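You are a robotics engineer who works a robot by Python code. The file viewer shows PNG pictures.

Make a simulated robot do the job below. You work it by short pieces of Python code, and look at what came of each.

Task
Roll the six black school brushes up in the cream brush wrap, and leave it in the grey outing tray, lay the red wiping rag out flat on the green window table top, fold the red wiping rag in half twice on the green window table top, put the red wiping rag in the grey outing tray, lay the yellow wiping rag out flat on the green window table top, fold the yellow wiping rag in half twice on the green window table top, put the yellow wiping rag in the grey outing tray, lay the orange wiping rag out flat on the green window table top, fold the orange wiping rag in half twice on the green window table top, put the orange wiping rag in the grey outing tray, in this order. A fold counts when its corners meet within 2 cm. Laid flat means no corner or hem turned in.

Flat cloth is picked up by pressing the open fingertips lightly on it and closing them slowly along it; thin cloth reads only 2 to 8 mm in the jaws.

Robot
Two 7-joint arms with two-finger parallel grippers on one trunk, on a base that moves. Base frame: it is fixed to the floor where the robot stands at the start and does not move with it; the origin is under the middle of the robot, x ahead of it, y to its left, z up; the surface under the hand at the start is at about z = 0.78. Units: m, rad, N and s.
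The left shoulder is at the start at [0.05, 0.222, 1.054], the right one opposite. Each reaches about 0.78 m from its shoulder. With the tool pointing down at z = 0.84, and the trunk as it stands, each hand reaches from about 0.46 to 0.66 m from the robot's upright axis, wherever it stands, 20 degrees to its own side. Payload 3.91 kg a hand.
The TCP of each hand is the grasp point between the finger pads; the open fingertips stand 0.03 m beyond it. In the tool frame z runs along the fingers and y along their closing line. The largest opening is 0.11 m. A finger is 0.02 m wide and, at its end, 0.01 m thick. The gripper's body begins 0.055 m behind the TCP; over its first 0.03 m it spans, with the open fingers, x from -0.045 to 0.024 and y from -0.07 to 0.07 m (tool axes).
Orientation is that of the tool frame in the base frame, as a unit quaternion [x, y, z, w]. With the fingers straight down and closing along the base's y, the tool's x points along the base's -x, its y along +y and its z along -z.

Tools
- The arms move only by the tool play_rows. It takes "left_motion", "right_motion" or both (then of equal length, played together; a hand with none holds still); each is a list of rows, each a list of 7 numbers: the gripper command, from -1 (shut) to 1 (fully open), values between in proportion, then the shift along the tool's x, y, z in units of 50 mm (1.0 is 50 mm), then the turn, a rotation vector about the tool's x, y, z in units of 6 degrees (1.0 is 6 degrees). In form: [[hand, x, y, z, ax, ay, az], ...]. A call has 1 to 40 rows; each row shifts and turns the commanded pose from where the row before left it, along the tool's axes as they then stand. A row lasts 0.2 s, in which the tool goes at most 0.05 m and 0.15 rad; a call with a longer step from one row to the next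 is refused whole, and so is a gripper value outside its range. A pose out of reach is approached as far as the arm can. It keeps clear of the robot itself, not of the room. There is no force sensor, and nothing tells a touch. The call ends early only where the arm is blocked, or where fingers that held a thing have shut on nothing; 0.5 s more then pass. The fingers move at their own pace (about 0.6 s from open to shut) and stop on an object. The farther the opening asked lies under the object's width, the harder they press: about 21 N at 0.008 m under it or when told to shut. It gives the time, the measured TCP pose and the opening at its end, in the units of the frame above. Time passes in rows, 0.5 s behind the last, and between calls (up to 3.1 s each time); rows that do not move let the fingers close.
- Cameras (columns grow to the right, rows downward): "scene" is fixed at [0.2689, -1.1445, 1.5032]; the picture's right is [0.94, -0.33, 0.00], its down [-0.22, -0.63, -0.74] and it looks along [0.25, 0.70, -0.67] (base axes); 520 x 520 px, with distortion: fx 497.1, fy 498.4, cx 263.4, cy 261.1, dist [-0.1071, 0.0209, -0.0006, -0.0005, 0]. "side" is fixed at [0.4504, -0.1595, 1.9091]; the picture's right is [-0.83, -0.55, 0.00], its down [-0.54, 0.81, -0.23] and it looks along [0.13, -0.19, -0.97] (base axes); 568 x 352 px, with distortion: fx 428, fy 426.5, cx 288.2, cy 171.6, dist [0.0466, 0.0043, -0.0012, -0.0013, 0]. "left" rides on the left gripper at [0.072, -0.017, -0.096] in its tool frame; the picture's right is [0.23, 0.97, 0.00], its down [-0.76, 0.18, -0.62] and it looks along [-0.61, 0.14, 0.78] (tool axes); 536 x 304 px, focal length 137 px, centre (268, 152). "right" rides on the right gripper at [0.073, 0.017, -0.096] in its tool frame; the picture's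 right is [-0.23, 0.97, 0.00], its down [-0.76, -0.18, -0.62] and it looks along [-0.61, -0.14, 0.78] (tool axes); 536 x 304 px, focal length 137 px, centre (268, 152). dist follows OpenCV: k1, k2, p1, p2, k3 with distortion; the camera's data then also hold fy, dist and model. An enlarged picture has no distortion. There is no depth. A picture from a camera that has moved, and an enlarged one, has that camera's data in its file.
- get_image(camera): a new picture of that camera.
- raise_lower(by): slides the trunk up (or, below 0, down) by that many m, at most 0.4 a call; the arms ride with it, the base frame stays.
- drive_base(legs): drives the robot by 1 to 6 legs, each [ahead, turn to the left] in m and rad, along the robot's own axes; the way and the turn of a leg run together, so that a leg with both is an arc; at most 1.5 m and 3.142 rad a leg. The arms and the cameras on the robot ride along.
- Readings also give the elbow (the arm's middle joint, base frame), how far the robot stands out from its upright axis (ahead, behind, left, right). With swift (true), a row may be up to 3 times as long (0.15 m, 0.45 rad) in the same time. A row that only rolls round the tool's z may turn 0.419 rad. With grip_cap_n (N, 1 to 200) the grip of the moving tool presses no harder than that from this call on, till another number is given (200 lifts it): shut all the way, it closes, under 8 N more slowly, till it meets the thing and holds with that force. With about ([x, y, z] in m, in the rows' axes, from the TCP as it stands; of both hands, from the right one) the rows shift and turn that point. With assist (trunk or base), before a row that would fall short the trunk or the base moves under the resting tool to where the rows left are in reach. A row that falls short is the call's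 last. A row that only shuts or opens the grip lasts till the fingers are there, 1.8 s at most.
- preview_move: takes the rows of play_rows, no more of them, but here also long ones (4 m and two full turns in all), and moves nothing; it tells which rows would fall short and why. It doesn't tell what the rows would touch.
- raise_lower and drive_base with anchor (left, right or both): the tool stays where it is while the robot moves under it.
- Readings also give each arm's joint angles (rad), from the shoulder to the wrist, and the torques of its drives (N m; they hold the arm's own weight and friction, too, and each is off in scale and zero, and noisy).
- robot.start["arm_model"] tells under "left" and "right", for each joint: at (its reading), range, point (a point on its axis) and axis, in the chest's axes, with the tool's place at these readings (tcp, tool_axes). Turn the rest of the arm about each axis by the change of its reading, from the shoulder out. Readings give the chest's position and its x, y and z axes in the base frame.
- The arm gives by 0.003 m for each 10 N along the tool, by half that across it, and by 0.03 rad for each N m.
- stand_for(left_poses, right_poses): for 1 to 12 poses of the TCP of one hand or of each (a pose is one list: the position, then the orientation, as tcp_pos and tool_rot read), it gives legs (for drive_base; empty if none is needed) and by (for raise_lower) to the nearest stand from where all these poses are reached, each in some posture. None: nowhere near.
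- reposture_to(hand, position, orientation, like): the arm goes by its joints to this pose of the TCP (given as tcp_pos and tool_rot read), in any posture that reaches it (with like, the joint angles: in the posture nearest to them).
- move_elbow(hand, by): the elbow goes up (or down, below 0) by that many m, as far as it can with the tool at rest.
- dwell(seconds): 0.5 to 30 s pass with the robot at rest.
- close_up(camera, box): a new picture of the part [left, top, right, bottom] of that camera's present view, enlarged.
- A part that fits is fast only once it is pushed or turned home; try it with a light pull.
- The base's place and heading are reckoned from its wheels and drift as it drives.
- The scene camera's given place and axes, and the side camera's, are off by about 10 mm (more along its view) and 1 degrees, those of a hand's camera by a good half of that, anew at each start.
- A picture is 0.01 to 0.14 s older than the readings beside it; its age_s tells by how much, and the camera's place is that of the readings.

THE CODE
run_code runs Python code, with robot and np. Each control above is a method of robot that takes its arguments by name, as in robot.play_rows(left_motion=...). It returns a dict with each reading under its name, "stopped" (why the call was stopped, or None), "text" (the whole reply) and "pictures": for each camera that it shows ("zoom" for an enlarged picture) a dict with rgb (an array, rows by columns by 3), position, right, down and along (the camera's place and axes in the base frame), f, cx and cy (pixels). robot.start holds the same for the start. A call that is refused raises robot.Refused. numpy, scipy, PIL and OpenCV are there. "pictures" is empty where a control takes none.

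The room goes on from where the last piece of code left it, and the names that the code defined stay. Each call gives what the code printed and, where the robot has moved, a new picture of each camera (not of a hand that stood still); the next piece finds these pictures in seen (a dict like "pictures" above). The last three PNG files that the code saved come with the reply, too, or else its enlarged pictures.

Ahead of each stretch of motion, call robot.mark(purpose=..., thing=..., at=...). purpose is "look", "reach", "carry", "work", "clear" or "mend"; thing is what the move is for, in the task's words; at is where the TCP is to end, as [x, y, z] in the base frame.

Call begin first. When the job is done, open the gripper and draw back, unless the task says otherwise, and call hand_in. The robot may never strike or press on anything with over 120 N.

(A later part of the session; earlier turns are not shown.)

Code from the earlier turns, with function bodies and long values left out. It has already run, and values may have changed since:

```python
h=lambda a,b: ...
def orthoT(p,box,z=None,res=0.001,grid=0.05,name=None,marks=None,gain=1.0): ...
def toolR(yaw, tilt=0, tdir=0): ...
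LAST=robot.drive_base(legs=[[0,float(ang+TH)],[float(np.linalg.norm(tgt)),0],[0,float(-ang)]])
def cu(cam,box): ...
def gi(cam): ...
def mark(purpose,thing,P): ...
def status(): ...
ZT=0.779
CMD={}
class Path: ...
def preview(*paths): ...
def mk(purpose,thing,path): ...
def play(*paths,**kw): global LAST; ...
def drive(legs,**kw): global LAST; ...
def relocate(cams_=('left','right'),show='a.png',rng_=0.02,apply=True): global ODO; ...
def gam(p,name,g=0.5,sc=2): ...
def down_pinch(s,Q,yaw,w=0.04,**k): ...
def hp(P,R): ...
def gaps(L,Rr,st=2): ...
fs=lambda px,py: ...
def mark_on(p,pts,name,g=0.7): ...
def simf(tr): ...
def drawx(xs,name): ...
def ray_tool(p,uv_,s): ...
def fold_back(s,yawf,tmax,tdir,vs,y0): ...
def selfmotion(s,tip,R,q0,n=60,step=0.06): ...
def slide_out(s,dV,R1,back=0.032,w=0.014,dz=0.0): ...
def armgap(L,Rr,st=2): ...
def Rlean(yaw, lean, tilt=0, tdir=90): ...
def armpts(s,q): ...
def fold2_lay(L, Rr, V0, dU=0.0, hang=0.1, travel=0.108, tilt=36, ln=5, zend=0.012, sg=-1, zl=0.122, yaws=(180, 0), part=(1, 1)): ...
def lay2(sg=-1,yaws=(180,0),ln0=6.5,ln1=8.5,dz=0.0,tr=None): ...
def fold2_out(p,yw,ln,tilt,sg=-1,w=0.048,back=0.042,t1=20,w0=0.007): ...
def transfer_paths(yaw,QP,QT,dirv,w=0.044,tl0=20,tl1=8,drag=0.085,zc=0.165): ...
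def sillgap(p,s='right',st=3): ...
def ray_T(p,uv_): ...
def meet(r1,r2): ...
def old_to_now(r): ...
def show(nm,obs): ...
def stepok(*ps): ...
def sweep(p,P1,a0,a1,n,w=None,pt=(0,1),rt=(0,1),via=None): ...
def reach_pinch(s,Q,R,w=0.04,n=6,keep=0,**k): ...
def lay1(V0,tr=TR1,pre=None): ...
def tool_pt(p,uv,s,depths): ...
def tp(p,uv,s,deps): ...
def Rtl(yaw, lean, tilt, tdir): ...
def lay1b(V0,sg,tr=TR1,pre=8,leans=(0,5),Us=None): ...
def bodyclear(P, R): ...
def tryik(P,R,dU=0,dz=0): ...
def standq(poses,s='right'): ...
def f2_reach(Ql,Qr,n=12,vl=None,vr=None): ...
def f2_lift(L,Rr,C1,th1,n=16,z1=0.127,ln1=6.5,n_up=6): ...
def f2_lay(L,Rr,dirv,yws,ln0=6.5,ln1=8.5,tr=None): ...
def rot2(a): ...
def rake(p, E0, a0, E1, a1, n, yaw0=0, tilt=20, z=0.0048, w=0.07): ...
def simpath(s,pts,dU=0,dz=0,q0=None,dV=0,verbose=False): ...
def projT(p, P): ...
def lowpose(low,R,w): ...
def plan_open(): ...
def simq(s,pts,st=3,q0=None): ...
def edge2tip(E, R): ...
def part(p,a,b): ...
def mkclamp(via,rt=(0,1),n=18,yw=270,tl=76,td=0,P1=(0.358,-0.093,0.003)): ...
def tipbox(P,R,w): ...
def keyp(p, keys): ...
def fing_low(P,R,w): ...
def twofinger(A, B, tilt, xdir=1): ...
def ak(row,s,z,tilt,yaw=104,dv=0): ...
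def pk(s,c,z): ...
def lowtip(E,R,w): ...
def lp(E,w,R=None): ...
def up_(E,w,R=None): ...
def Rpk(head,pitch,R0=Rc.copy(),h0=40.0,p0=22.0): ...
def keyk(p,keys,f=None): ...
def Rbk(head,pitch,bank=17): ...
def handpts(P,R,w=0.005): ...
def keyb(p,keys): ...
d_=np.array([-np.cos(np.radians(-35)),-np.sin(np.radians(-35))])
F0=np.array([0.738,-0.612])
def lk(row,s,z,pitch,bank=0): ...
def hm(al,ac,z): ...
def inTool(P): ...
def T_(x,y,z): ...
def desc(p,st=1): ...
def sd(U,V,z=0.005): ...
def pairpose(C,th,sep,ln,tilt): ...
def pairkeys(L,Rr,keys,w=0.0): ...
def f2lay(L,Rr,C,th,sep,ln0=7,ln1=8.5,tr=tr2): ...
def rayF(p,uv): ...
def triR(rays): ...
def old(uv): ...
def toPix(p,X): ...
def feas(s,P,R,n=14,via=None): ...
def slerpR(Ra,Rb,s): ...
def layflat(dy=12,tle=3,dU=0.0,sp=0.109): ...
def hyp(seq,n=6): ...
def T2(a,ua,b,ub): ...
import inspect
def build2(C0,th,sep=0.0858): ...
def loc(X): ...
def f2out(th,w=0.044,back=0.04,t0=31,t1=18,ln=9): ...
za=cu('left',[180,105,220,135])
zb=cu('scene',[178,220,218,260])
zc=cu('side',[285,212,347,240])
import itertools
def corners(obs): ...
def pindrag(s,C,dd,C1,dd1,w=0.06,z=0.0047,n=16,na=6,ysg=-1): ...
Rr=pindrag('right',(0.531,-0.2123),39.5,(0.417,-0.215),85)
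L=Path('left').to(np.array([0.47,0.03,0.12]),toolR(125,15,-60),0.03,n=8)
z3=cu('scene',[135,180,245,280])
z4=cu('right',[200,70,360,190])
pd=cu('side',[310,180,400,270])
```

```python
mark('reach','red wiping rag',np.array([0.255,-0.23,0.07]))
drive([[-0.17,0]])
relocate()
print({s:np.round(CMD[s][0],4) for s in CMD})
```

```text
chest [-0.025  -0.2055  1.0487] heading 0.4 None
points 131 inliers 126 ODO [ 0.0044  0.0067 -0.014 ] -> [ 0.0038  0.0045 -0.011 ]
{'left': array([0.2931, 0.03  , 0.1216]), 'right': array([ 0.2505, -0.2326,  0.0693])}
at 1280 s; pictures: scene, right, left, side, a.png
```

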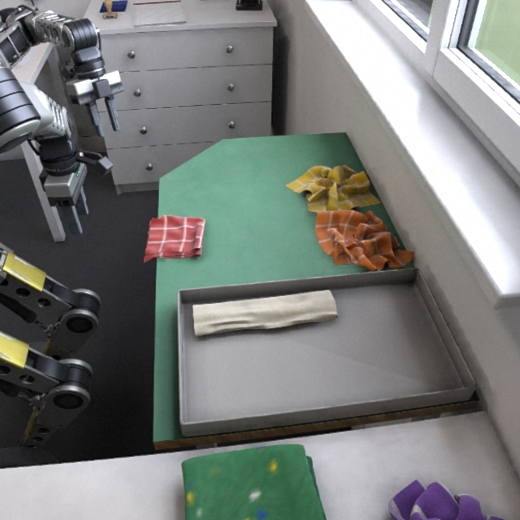

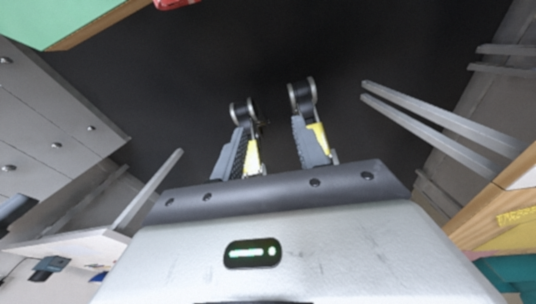

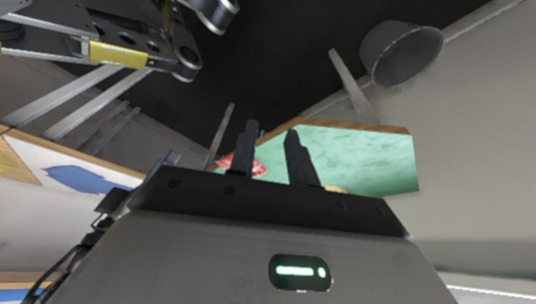

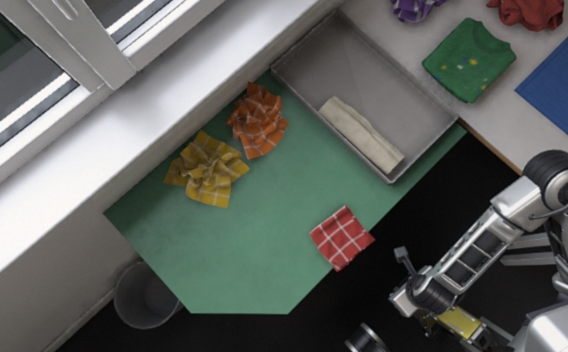

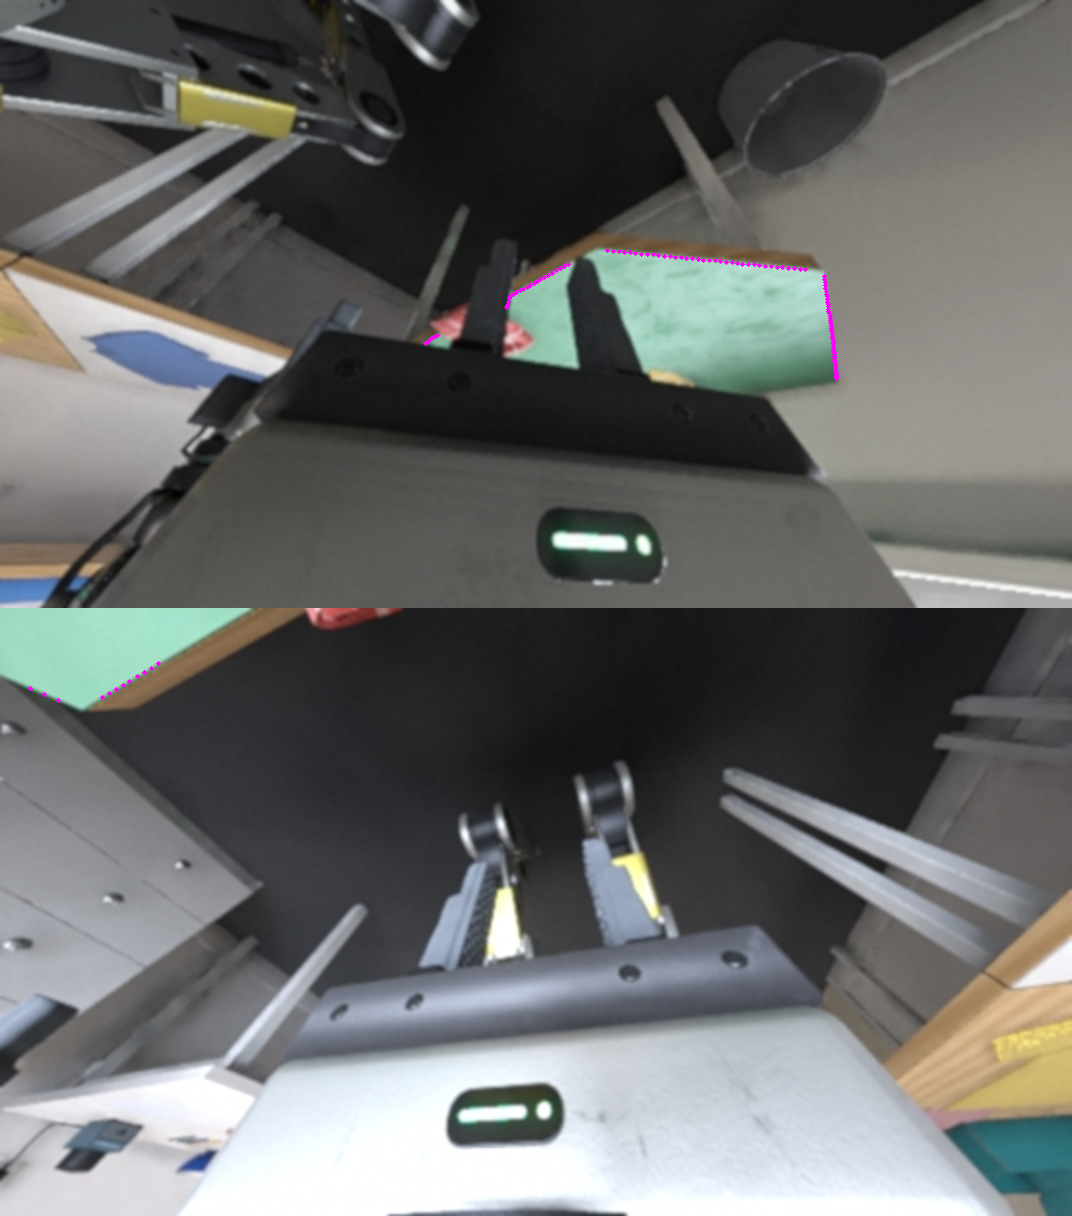

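```python
zc=cu('side',[300,195,385,280]); orthoT(zc,(0.355,0.515,-0.31,-0.14),z=ZT+0.006,res=0.0002,grid=0.02,name='a.png')
zb=cu('scene',[138,235,178,275]); gam(zb,'b.png',0.6,2)
zd=cu('side',[350,222,382,254]); gam(zd,'c.png',0.6,2)
Rc=toolR(-35,68,55)
for Vt in (-0.245,):
    Pt=np.array([0.3895,Vt,0.007]); dd=np.array([np.cos(np.radians(55)),np.sin(np.radians(55)),0])
    Rr=Path('right').to(Pt-0.055*dd+[0,0,0.001],Rc,0.044,n=16,via=[np.array([0.33,-0.27,0.05])])
    Rr.to(Pt,None,None,n=5)
    bad,Q=simpath('right',Rr.pts); print(bad); print(np.round(Q[::3],2)); r=preview(Rr)
```

```text
[]
[[ 2.21  0.24 -2.04  2.21 -1.18  1.    1.8 ]
 [ 2.23  0.41 -2.14  2.35 -1.42  0.8   1.95]
 [ 2.19  0.6  -2.27  2.43 -1.79  0.63  2.12]
 [ 2.03  0.85 -2.32  2.44 -2.21  0.53  2.26]
 [ 1.71  1.07 -2.21  2.4  -2.63  0.41  2.39]
 [ 0.83  1.21 -1.46  2.31 -2.82  0.28  2.28]
 [ 0.55  1.11 -1.18  2.25 -2.8   0.27  2.17]
 [ 0.63  0.98 -1.21  2.19 -2.77  0.35  2.15]]
21 rows: every row is in reach
at 1280 s; pictures: scene, side, a.png, b.png, c.png
```

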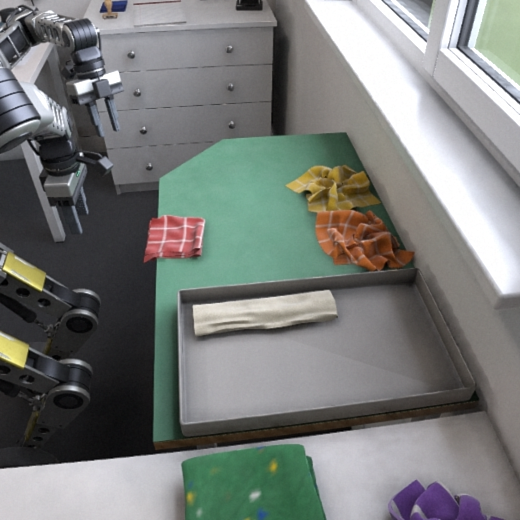

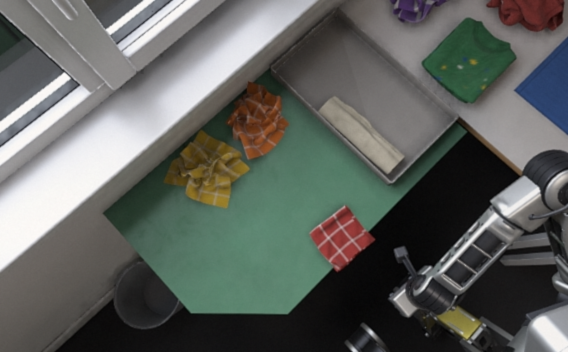

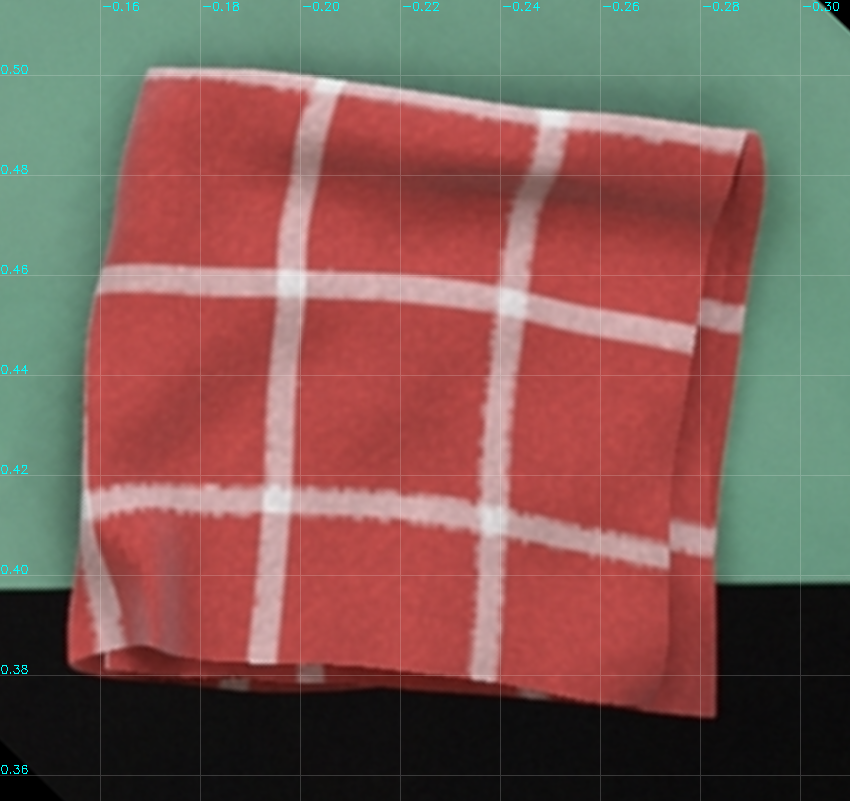

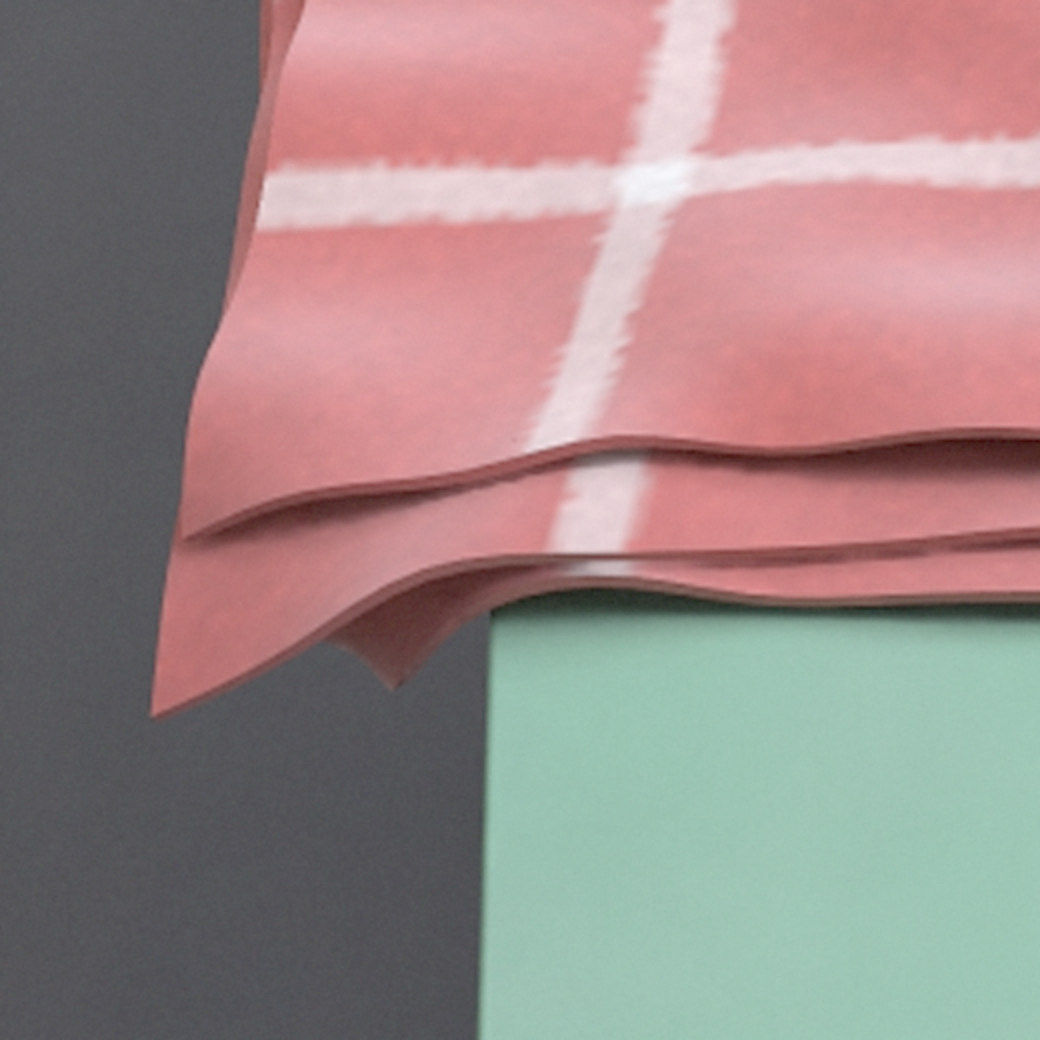

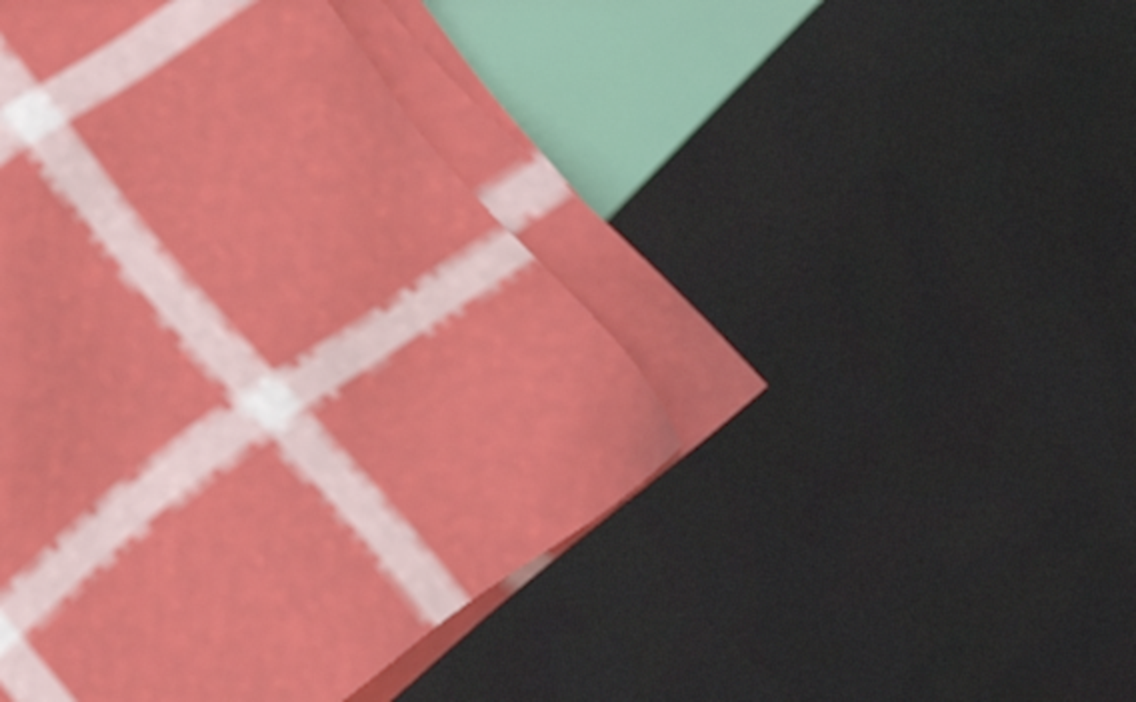

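```python
Pt=np.array([0.3895,-0.247,0.007])
Rr=Path('right').to(Pt-0.075*dd+[0,0,-0.004],Rc,0.05,n=18,via=[np.array([0.32,-0.275,0.05])])
print(stepok(Rr)); r=preview(Rr)
if 'short' not in r['text']:
    mk('reach','red wiping rag',Rr); r=play(Rr); print(r['text'][:0]); status()
    z4=cu('right',[210,60,340,180]); gam(z4,'a.png',0.55,2)
    z3=cu('scene',[100,200,220,320]); gam(z3,'b.png',0.6,2)
```

```text
max step 0.071 0.011
True
18 rows: every row is in reach
right tip [ 0.3473 -0.3074  0.0027] err mm [ 0.9  1.  -0.3] rot err [-0.2  0.2  0.4] w 0.0499 q [ 0.44  1.25 -1.13  2.29 -2.88  0.15  2.23] tq [6.16, 5.38, 4.51, 3.92]
Traceback (most recent call last):
  File "code639", line 5, in <module>
    mk('reach','red wiping rag',Rr); r=play(Rr); print(r['text'][:0]); status()
                                                       ~^^^^^^^^
TypeError: 'bool' object is not subscriptable
at 1285 s; pictures: scene, right, side
```

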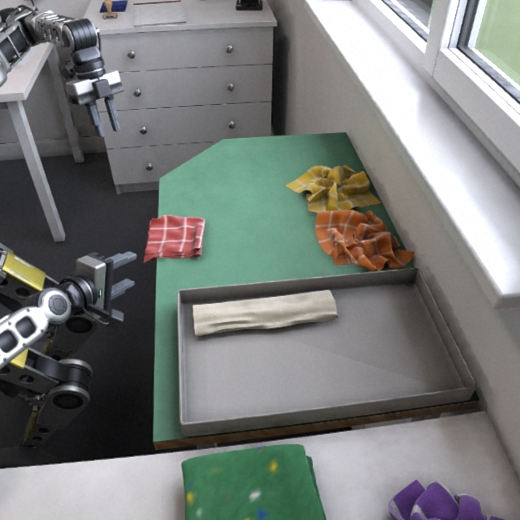

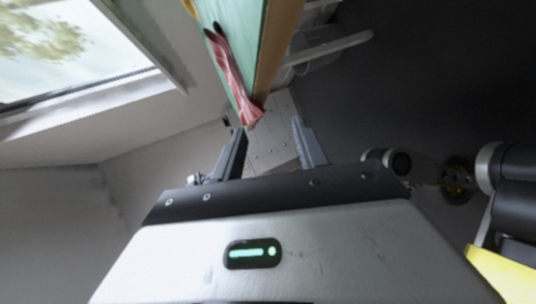

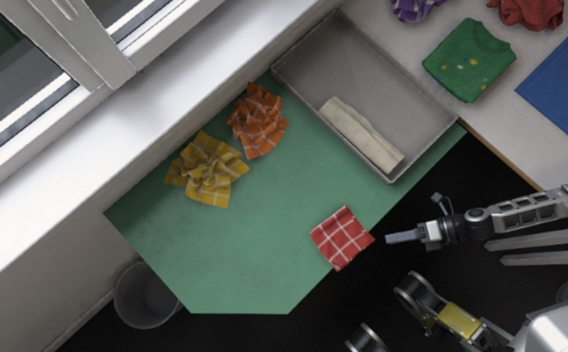

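```python
z4=cu('right',[222,85,282,140]); 
import cv2
from PIL import Image
im=(255*(np.asarray(z4['rgb'])/255.)**0.55).astype('uint8'); im=cv2.resize(im,None,fx=2,fy=2,interpolation=cv2.INTER_CUBIC); Image.fromarray(im).save('a.png')
zb=cu('scene',[138,235,178,275])
for nm,uv,Vs in [('FR',(397,688),(-0.28,-0.27,-0.26)),('NR',(152,716),(-0.29,-0.283)),('NL',(184,540),(-0.273,-0.268))]:
    o,d_1=rayF(zb,h(*uv))
    for V in Vs:
        X=o+d_1*(V-o[1])/d_1[1]; print(nm,np.round(X,4),np.round(2*np.array(projT(z4,X))))
```

```text
FR [ 0.3899 -0.28   -0.0088] [642. 159.]
FR [ 0.3882 -0.27   -0.0181] [706. 178.]
FR [ 0.3866 -0.26   -0.0274] [763. 195.]
NR [ 0.3722 -0.29   -0.0003] [646. 301.]
NR [ 0.3709 -0.283  -0.0069] [695. 310.]
NL [ 0.3745 -0.273   0.0027] [598. 334.]
NL [ 0.3736 -0.268  -0.0018] [630. 340.]
at 1285 s; pictures: a.png
```

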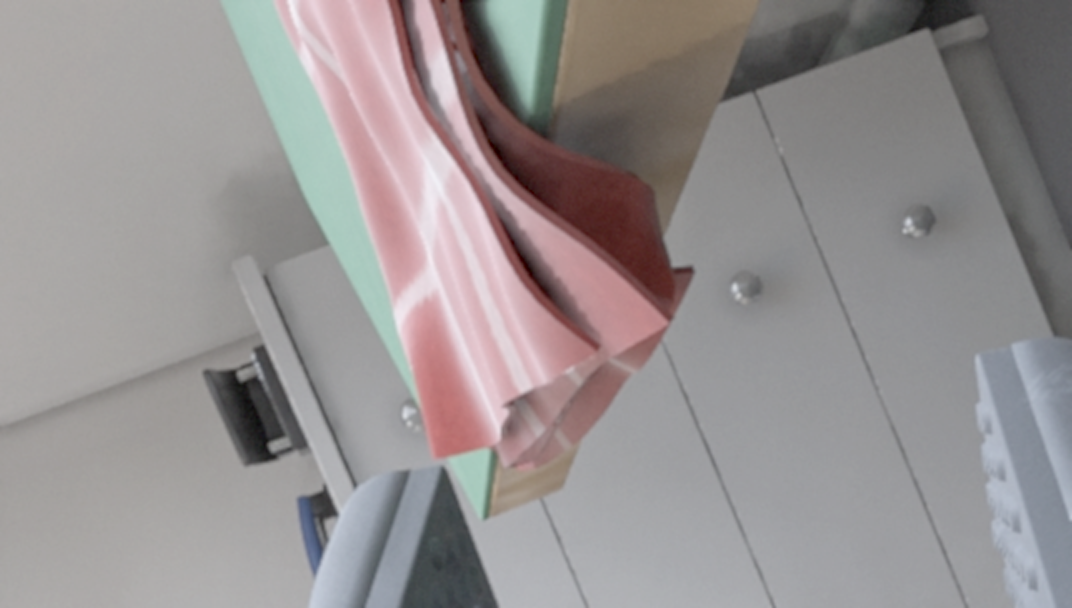

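```python
print('NR',T2(z4,(667,325),zb,(152,716)),'NL',T2(z4,(600,350),zb,(184,540)),'kink',T2(z4,(650,185),zb,(397,688)))
for nm,uv,V in [('FL',(692,268),-0.263),('FR',(675,305),-0.269),('edge',(548,130),-0.28)]:
    o,d_1=rayF(z4,h(*uv)); print(nm,np.round(o+d_1*(V-o[1])/d_1[1],4))
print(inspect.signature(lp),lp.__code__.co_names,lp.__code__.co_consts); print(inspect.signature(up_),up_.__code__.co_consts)
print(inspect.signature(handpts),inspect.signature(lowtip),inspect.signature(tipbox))
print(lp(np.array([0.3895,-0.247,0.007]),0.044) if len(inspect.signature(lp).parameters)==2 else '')
print(np.round(rayF(z4,(268,152))[0],4), bodyclear(np.array([0.3895,-0.247,0.007]),Rc))
```

```text
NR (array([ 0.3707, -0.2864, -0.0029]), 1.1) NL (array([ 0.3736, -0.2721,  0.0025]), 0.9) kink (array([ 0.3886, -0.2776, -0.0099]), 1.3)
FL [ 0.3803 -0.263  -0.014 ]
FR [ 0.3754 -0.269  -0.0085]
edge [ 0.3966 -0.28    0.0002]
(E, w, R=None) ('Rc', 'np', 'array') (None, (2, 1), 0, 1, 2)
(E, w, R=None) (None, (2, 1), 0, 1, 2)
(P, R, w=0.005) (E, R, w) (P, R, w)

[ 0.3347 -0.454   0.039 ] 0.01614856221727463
at 1285 s; pictures: none, as the robot has not moved
```

```python
E=np.array([0.386,-0.2475,-0.021])
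print(lp(E,0.05))
Rr=Path('right')
def LP(E,w):
    o=lp(np.array(E),w); return o[0] if isinstance(o,tuple) else o
Rr.to(LP(E,0.05),Rc,0.05,n=7,via=[LP(E-0.045*dd-[0,0,0.001],0.05)])
for z,w in [(-0.015,0.038),(-0.008,0.027),(-0.002,0.017),(0.002,0.009),(0.004,0.0)]:
    Rr.add(LP([0.386,-0.2475,z],max(w,0.004)),Rc,w)
Rr.wait(2)
desc(Rr,1); print([round(bodyclear(p[0],p[1]),3) for p in Rr.pts]); r=preview(Rr)
```

```text
[ 0.3914 -0.2398  0.0022]
0 [ 0.346 -0.308  0.003] tilt 68 tdir 55 x [ 0.82 -0.57  0.  ] w 0.05
1 [ 0.35  -0.302  0.003] tilt 68 tdir 55 x [ 0.82 -0.57  0.  ] w 0.05
2 [ 0.356 -0.292  0.002] tilt 68 tdir 55 x [ 0.82 -0.57  0.  ] w 0.05
3 [ 0.364 -0.28   0.002] tilt 68 tdir 55 x [ 0.82 -0.57  0.  ] w 0.05
4 [ 0.373 -0.267  0.002] tilt 68 tdir 55 x [ 0.82 -0.57  0.  ] w 0.05
5 [ 0.381 -0.255  0.002] tilt 68 tdir 55 x [ 0.82 -0.57  0.  ] w 0.05
6 [ 0.387 -0.246  0.002] tilt 68 tdir 55 x [ 0.82 -0.57  0.  ] w 0.05
7 [ 0.391 -0.24   0.002] tilt 68 tdir 55 x [ 0.82 -0.57  0.  ] w 0.05
8 [ 0.39  -0.242  0.003] tilt 68 tdir 55 x [ 0.82 -0.57  0.  ] w 0.038
9 [ 0.389 -0.243  0.005] tilt 68 tdir 55 x [ 0.82 -0.57  0.  ] w 0.027
10 [ 0.388 -0.245  0.006] tilt 68 tdir 55 x [ 0.82 -0.57  0.  ] w 0.017
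11 [ 0.387 -0.246  0.006] tilt 68 tdir 55 x [ 0.82 -0.57  0.  ] w 0.009
12 [ 0.386 -0.247  0.006] tilt 68 tdir 55 x [ 0.82 -0.57  0.  ] w 0.0
13 [ 0.386 -0.247  0.006] tilt 68 tdir 55 x [ 0.82 -0.57  0.  ] w 0.0
14 [ 0.386 -0.247  0.006] tilt 68 tdir 55 x [ 0.82 -0.57  0.  ] w 0.0
[np.float64(0.042), np.float64(0.038), np.float64(0.032), np.float64(0.025), np.float64(0.018), np.float64(0.012), np.float64(0.011), np.float64(0.011), np.float64(0.012), np.float64(0.014), np.float64(0.015), np.float64(0.015), np.float64(0.015), np.float64(0.015), np.float64(0.015)]
14 rows: every row is in reach
at 1285 s; pictures: scene, side
```

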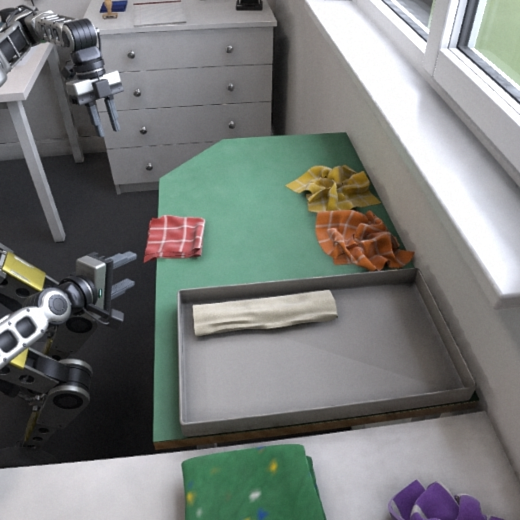

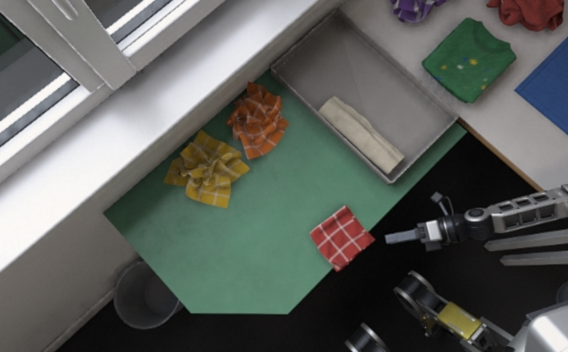

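```python
mk('reach','red wiping rag',Rr); play(Rr)
z4=cu('right',[215,85,305,175]); gam(z4,'a.png',0.55,2)
z3=cu('scene',[125,205,215,295]); gam(z3,'b.png',0.6,2)
zc=cu('side',[300,195,395,280]); orthoT(zc,(0.345,0.515,-0.31,-0.14),z=ZT+0.008,res=0.0002,grid=0.02,name='c.png')
```

```text
right tip [ 0.3871 -0.246   0.0062] err mm [0.7 0.9 0.3] rot err [ 0.3 -0.1 -0. ] w 0.005 q [ 0.42  0.93 -0.98  2.18 -2.54  0.39  1.83] tq [6.56, 3.96, 4.35, 4.19]
at 1288 s; pictures: scene, right, side, a.png, b.png, c.png
```

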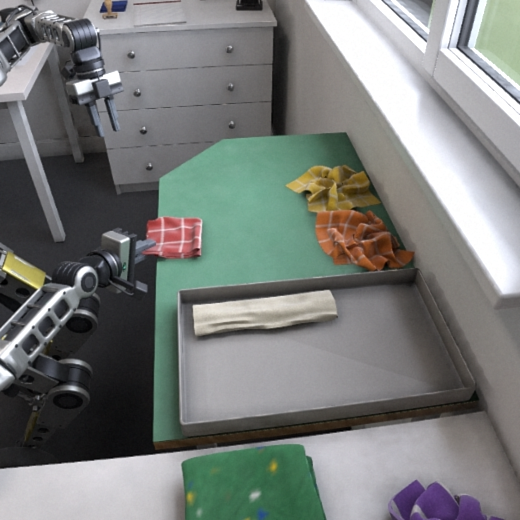

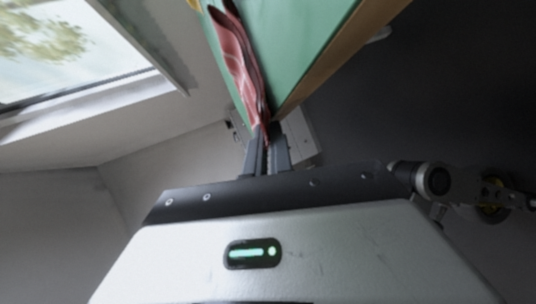

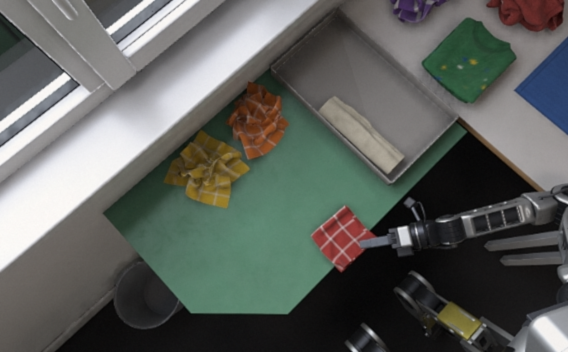

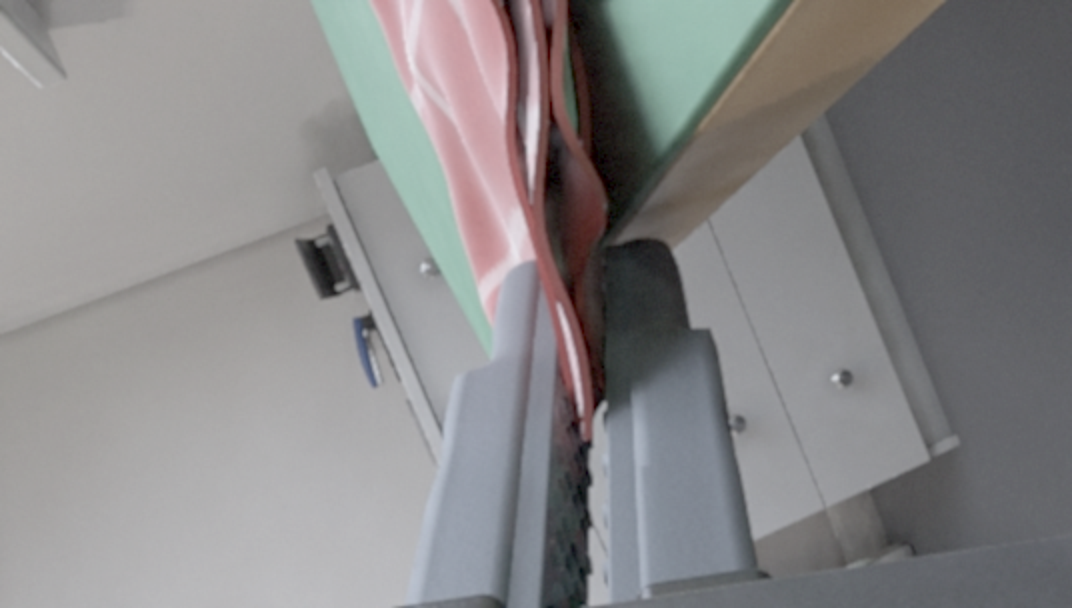

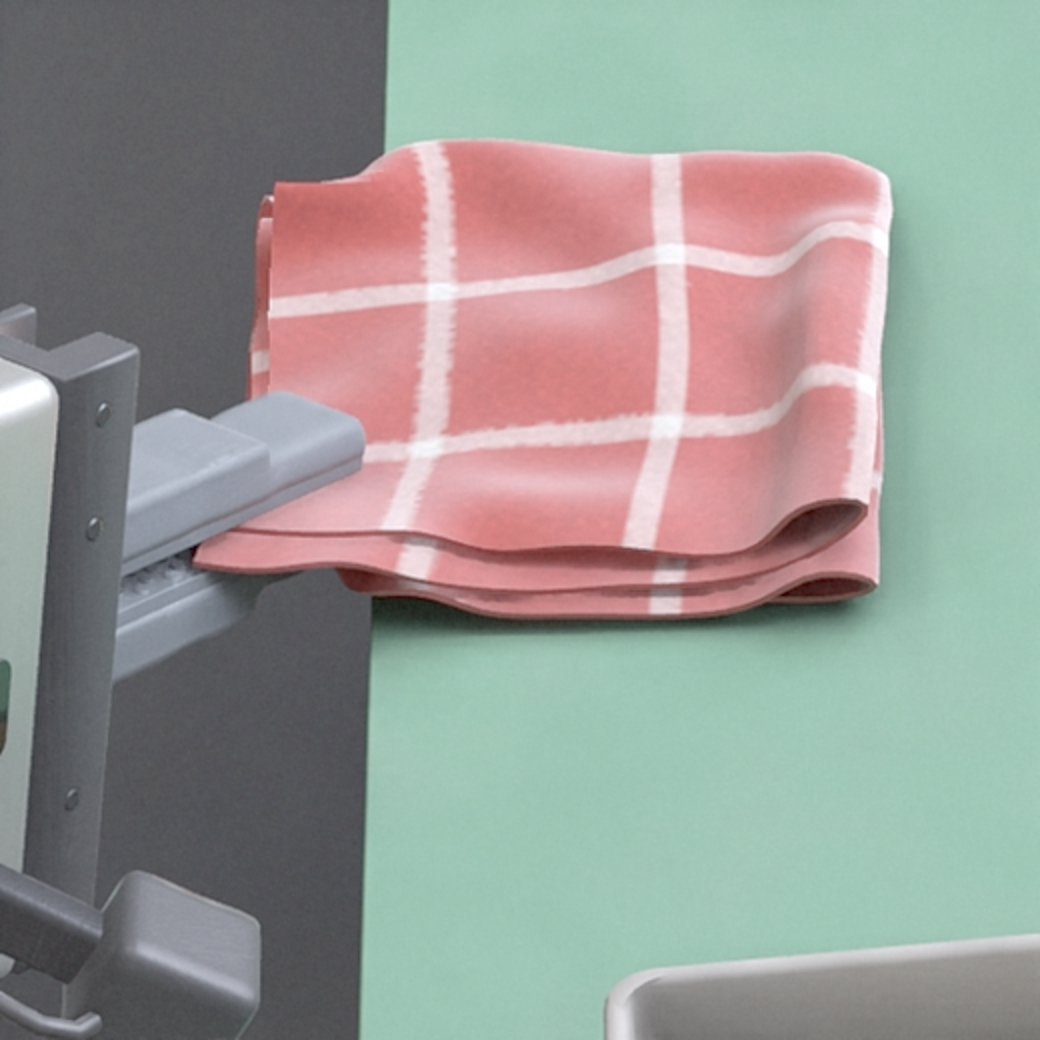

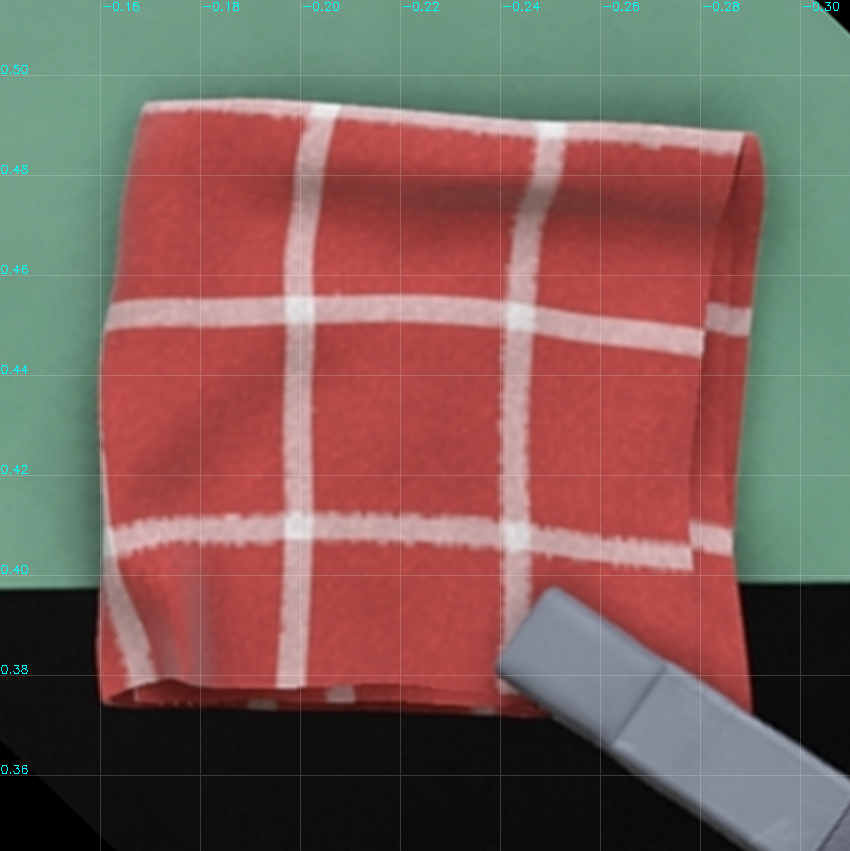

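```python
z4=cu('right',[252,112,284,152]); gam(z4,'a.png',0.45,2)
z3=cu('scene',[138,240,170,272]); gam(z3,'b.png',0.5,2)
pl=gi('left'); uv=projT(pl,np.array([0.38,-0.26,0.0])); print(uv)
z5=cu('left',[uv[0]-20,uv[1]-14,uv[0]+20,uv[1]+14]); gam(z5,'c.png',0.5,2)
```

```text
[221.8493 161.7681]
at 1288 s; pictures: a.png, b.png, c.png
```

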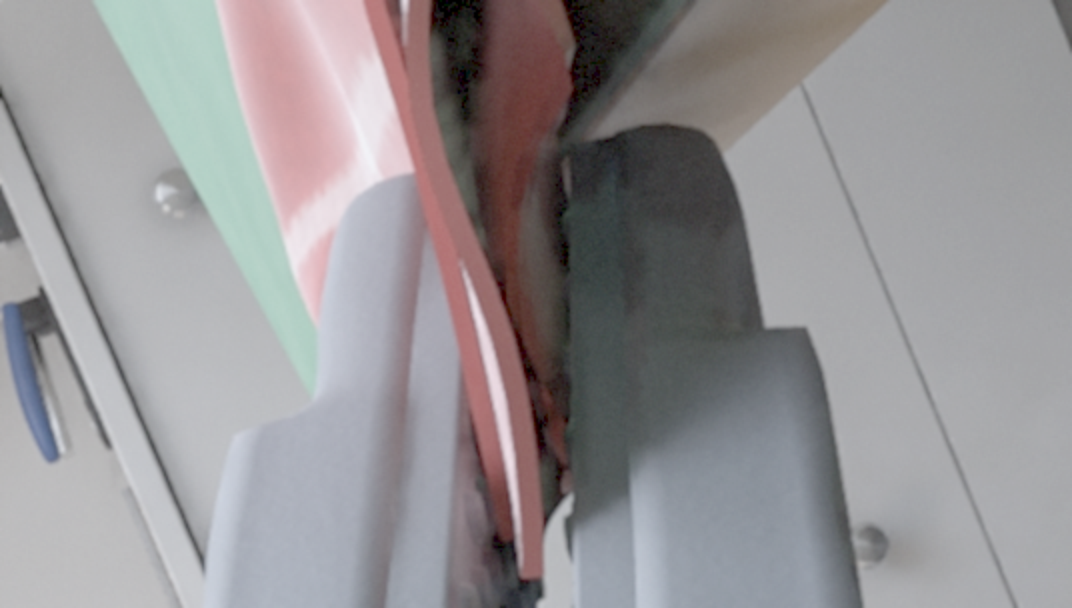

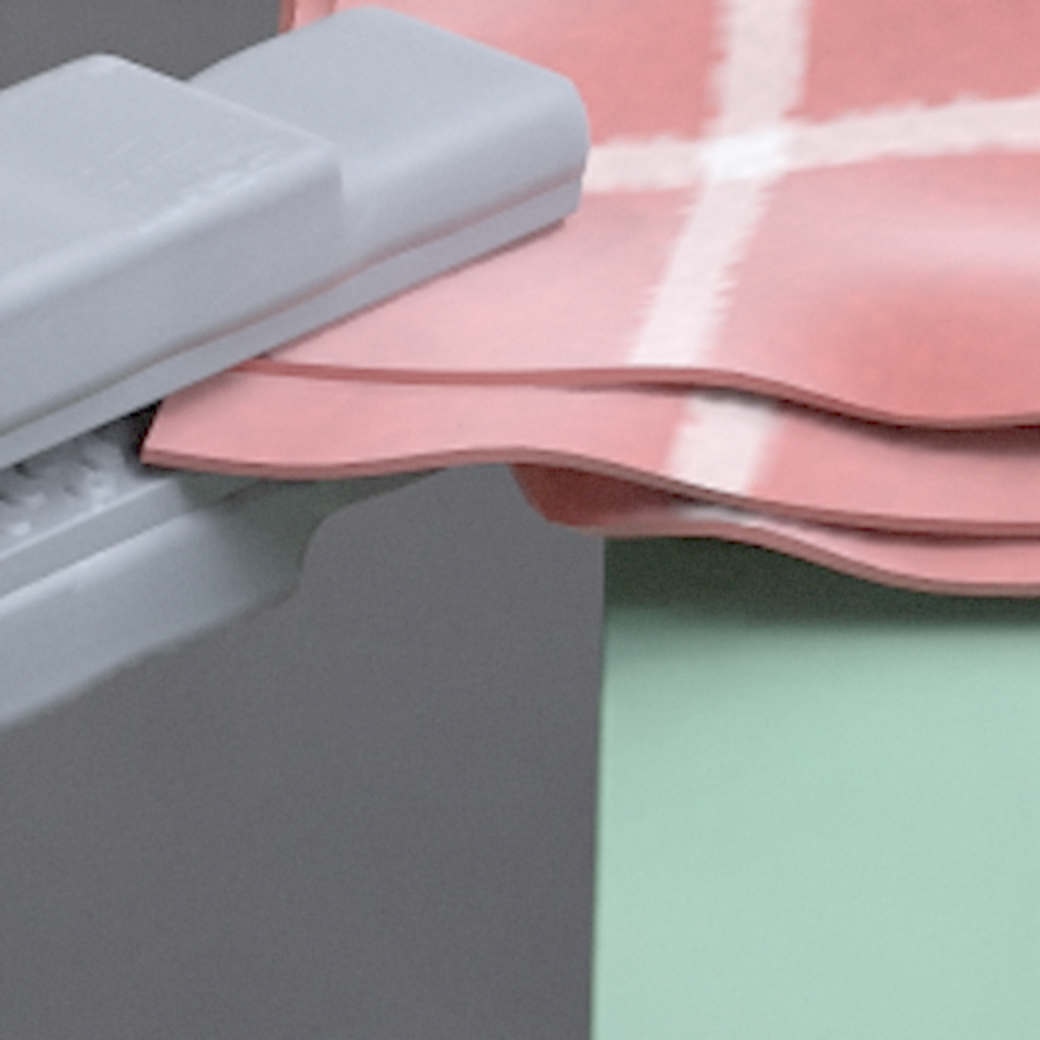

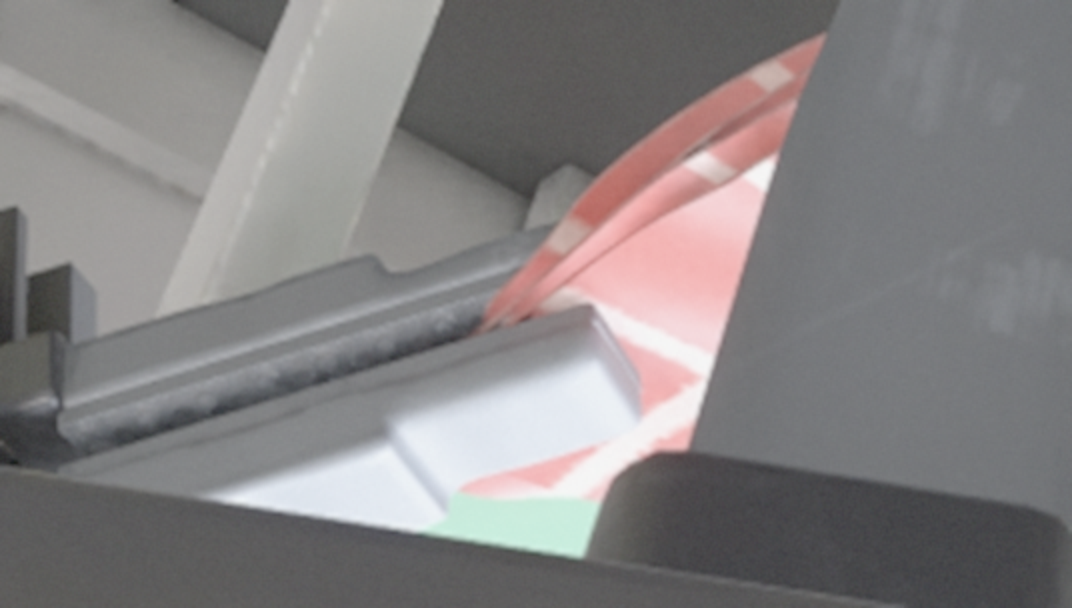

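```python
print(LAST['text'] if isinstance(LAST,dict) and 'text' in LAST else LAST.keys())
Rr=Path('right')
keyk(Rr,[(0,0.3864,-0.2469,0.006,40,22,0),(2,0.388,-0.2455,0.02,40,24,0),(5,0.398,-0.24,0.065,40,36,0),(9,0.42,-0.233,0.135,40,55,0),(13,0.443,-0.227,0.195,40,70,0),(15,0.45,-0.225,0.21,40,73,0)])
desc(Rr,3); print(stepok(Rr)); r=preview(Rr); bad,Q=simpath('right',Rr.pts); print(bad,np.round(Q[-1],2))
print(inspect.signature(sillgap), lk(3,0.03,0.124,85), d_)
```

```text
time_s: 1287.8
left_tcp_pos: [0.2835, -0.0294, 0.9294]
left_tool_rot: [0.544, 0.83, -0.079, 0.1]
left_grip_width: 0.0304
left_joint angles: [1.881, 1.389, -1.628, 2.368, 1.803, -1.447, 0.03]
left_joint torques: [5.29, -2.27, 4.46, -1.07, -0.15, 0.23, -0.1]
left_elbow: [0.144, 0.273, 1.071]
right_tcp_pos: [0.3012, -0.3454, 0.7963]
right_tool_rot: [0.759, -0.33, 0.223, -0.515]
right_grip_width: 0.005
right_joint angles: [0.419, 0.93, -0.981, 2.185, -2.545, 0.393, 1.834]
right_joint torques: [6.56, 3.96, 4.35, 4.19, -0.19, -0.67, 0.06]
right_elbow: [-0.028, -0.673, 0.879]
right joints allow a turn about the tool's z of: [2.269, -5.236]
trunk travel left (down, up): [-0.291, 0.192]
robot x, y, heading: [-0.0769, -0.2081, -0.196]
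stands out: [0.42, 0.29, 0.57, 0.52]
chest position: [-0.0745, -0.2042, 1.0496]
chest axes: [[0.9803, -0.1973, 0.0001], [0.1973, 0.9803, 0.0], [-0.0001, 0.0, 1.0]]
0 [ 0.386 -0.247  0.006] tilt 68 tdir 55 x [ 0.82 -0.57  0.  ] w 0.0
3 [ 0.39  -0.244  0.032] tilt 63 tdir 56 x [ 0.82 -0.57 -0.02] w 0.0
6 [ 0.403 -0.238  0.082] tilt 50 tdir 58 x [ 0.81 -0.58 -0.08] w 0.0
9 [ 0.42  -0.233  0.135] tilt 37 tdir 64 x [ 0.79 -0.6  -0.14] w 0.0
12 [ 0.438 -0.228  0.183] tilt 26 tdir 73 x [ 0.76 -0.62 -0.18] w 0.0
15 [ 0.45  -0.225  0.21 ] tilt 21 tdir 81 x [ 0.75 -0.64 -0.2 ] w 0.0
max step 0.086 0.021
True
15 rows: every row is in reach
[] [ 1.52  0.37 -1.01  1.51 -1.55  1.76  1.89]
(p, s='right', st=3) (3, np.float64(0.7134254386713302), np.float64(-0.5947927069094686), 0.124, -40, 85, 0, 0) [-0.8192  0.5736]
at 1288 s; pictures: scene, side
```

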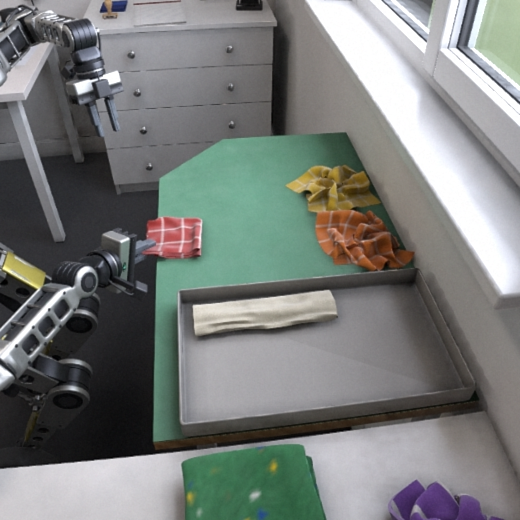

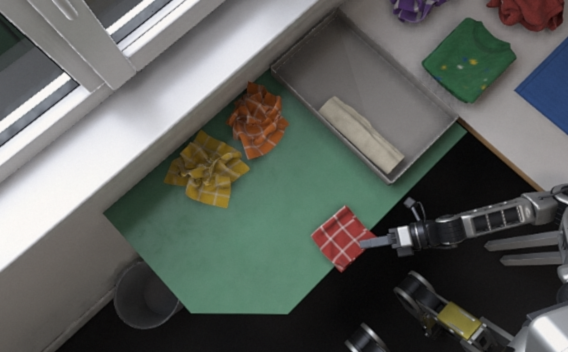

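```python
mk('carry','red wiping rag',Rr); play(Rr)
z3=cu('scene',[130,110,250,250]); gam(z3,'a.png',0.6,2)
z4=cu('right',[200,50,340,170]); gam(z4,'b.png',0.6,2)
def traypath(F,pit0=92,hov=0.18,n=20):
    global F0
    F0=np.array(F); p=Path('right'); P=CMD['right'][0]
    return p
print(np.round(Rbk(40,73,0)-CMD['right'][1],3)); print(np.round(Rbk(40,73,17)-CMD['right'][1],3))
```

```text
right tip [ 0.4507 -0.224   0.2094] err mm [ 0.7  1.  -0.6] rot err [0.1 0.  0.2] w 0.0047 q [ 1.52  0.36 -1.    1.5  -1.56  1.76  1.89] tq [14.2, 0.49, 5.94, 1.56]
[[ 0.  0.  0.]
 [ 0.  0. -0.]
 [ 0.  0.  0.]]
[[ 0.13   0.224  0.144]
 [ 0.159 -0.171 -0.153]
 [ 0.28   0.028 -0.027]]
at 1292 s; pictures: scene, right, side, a.png, b.png
```

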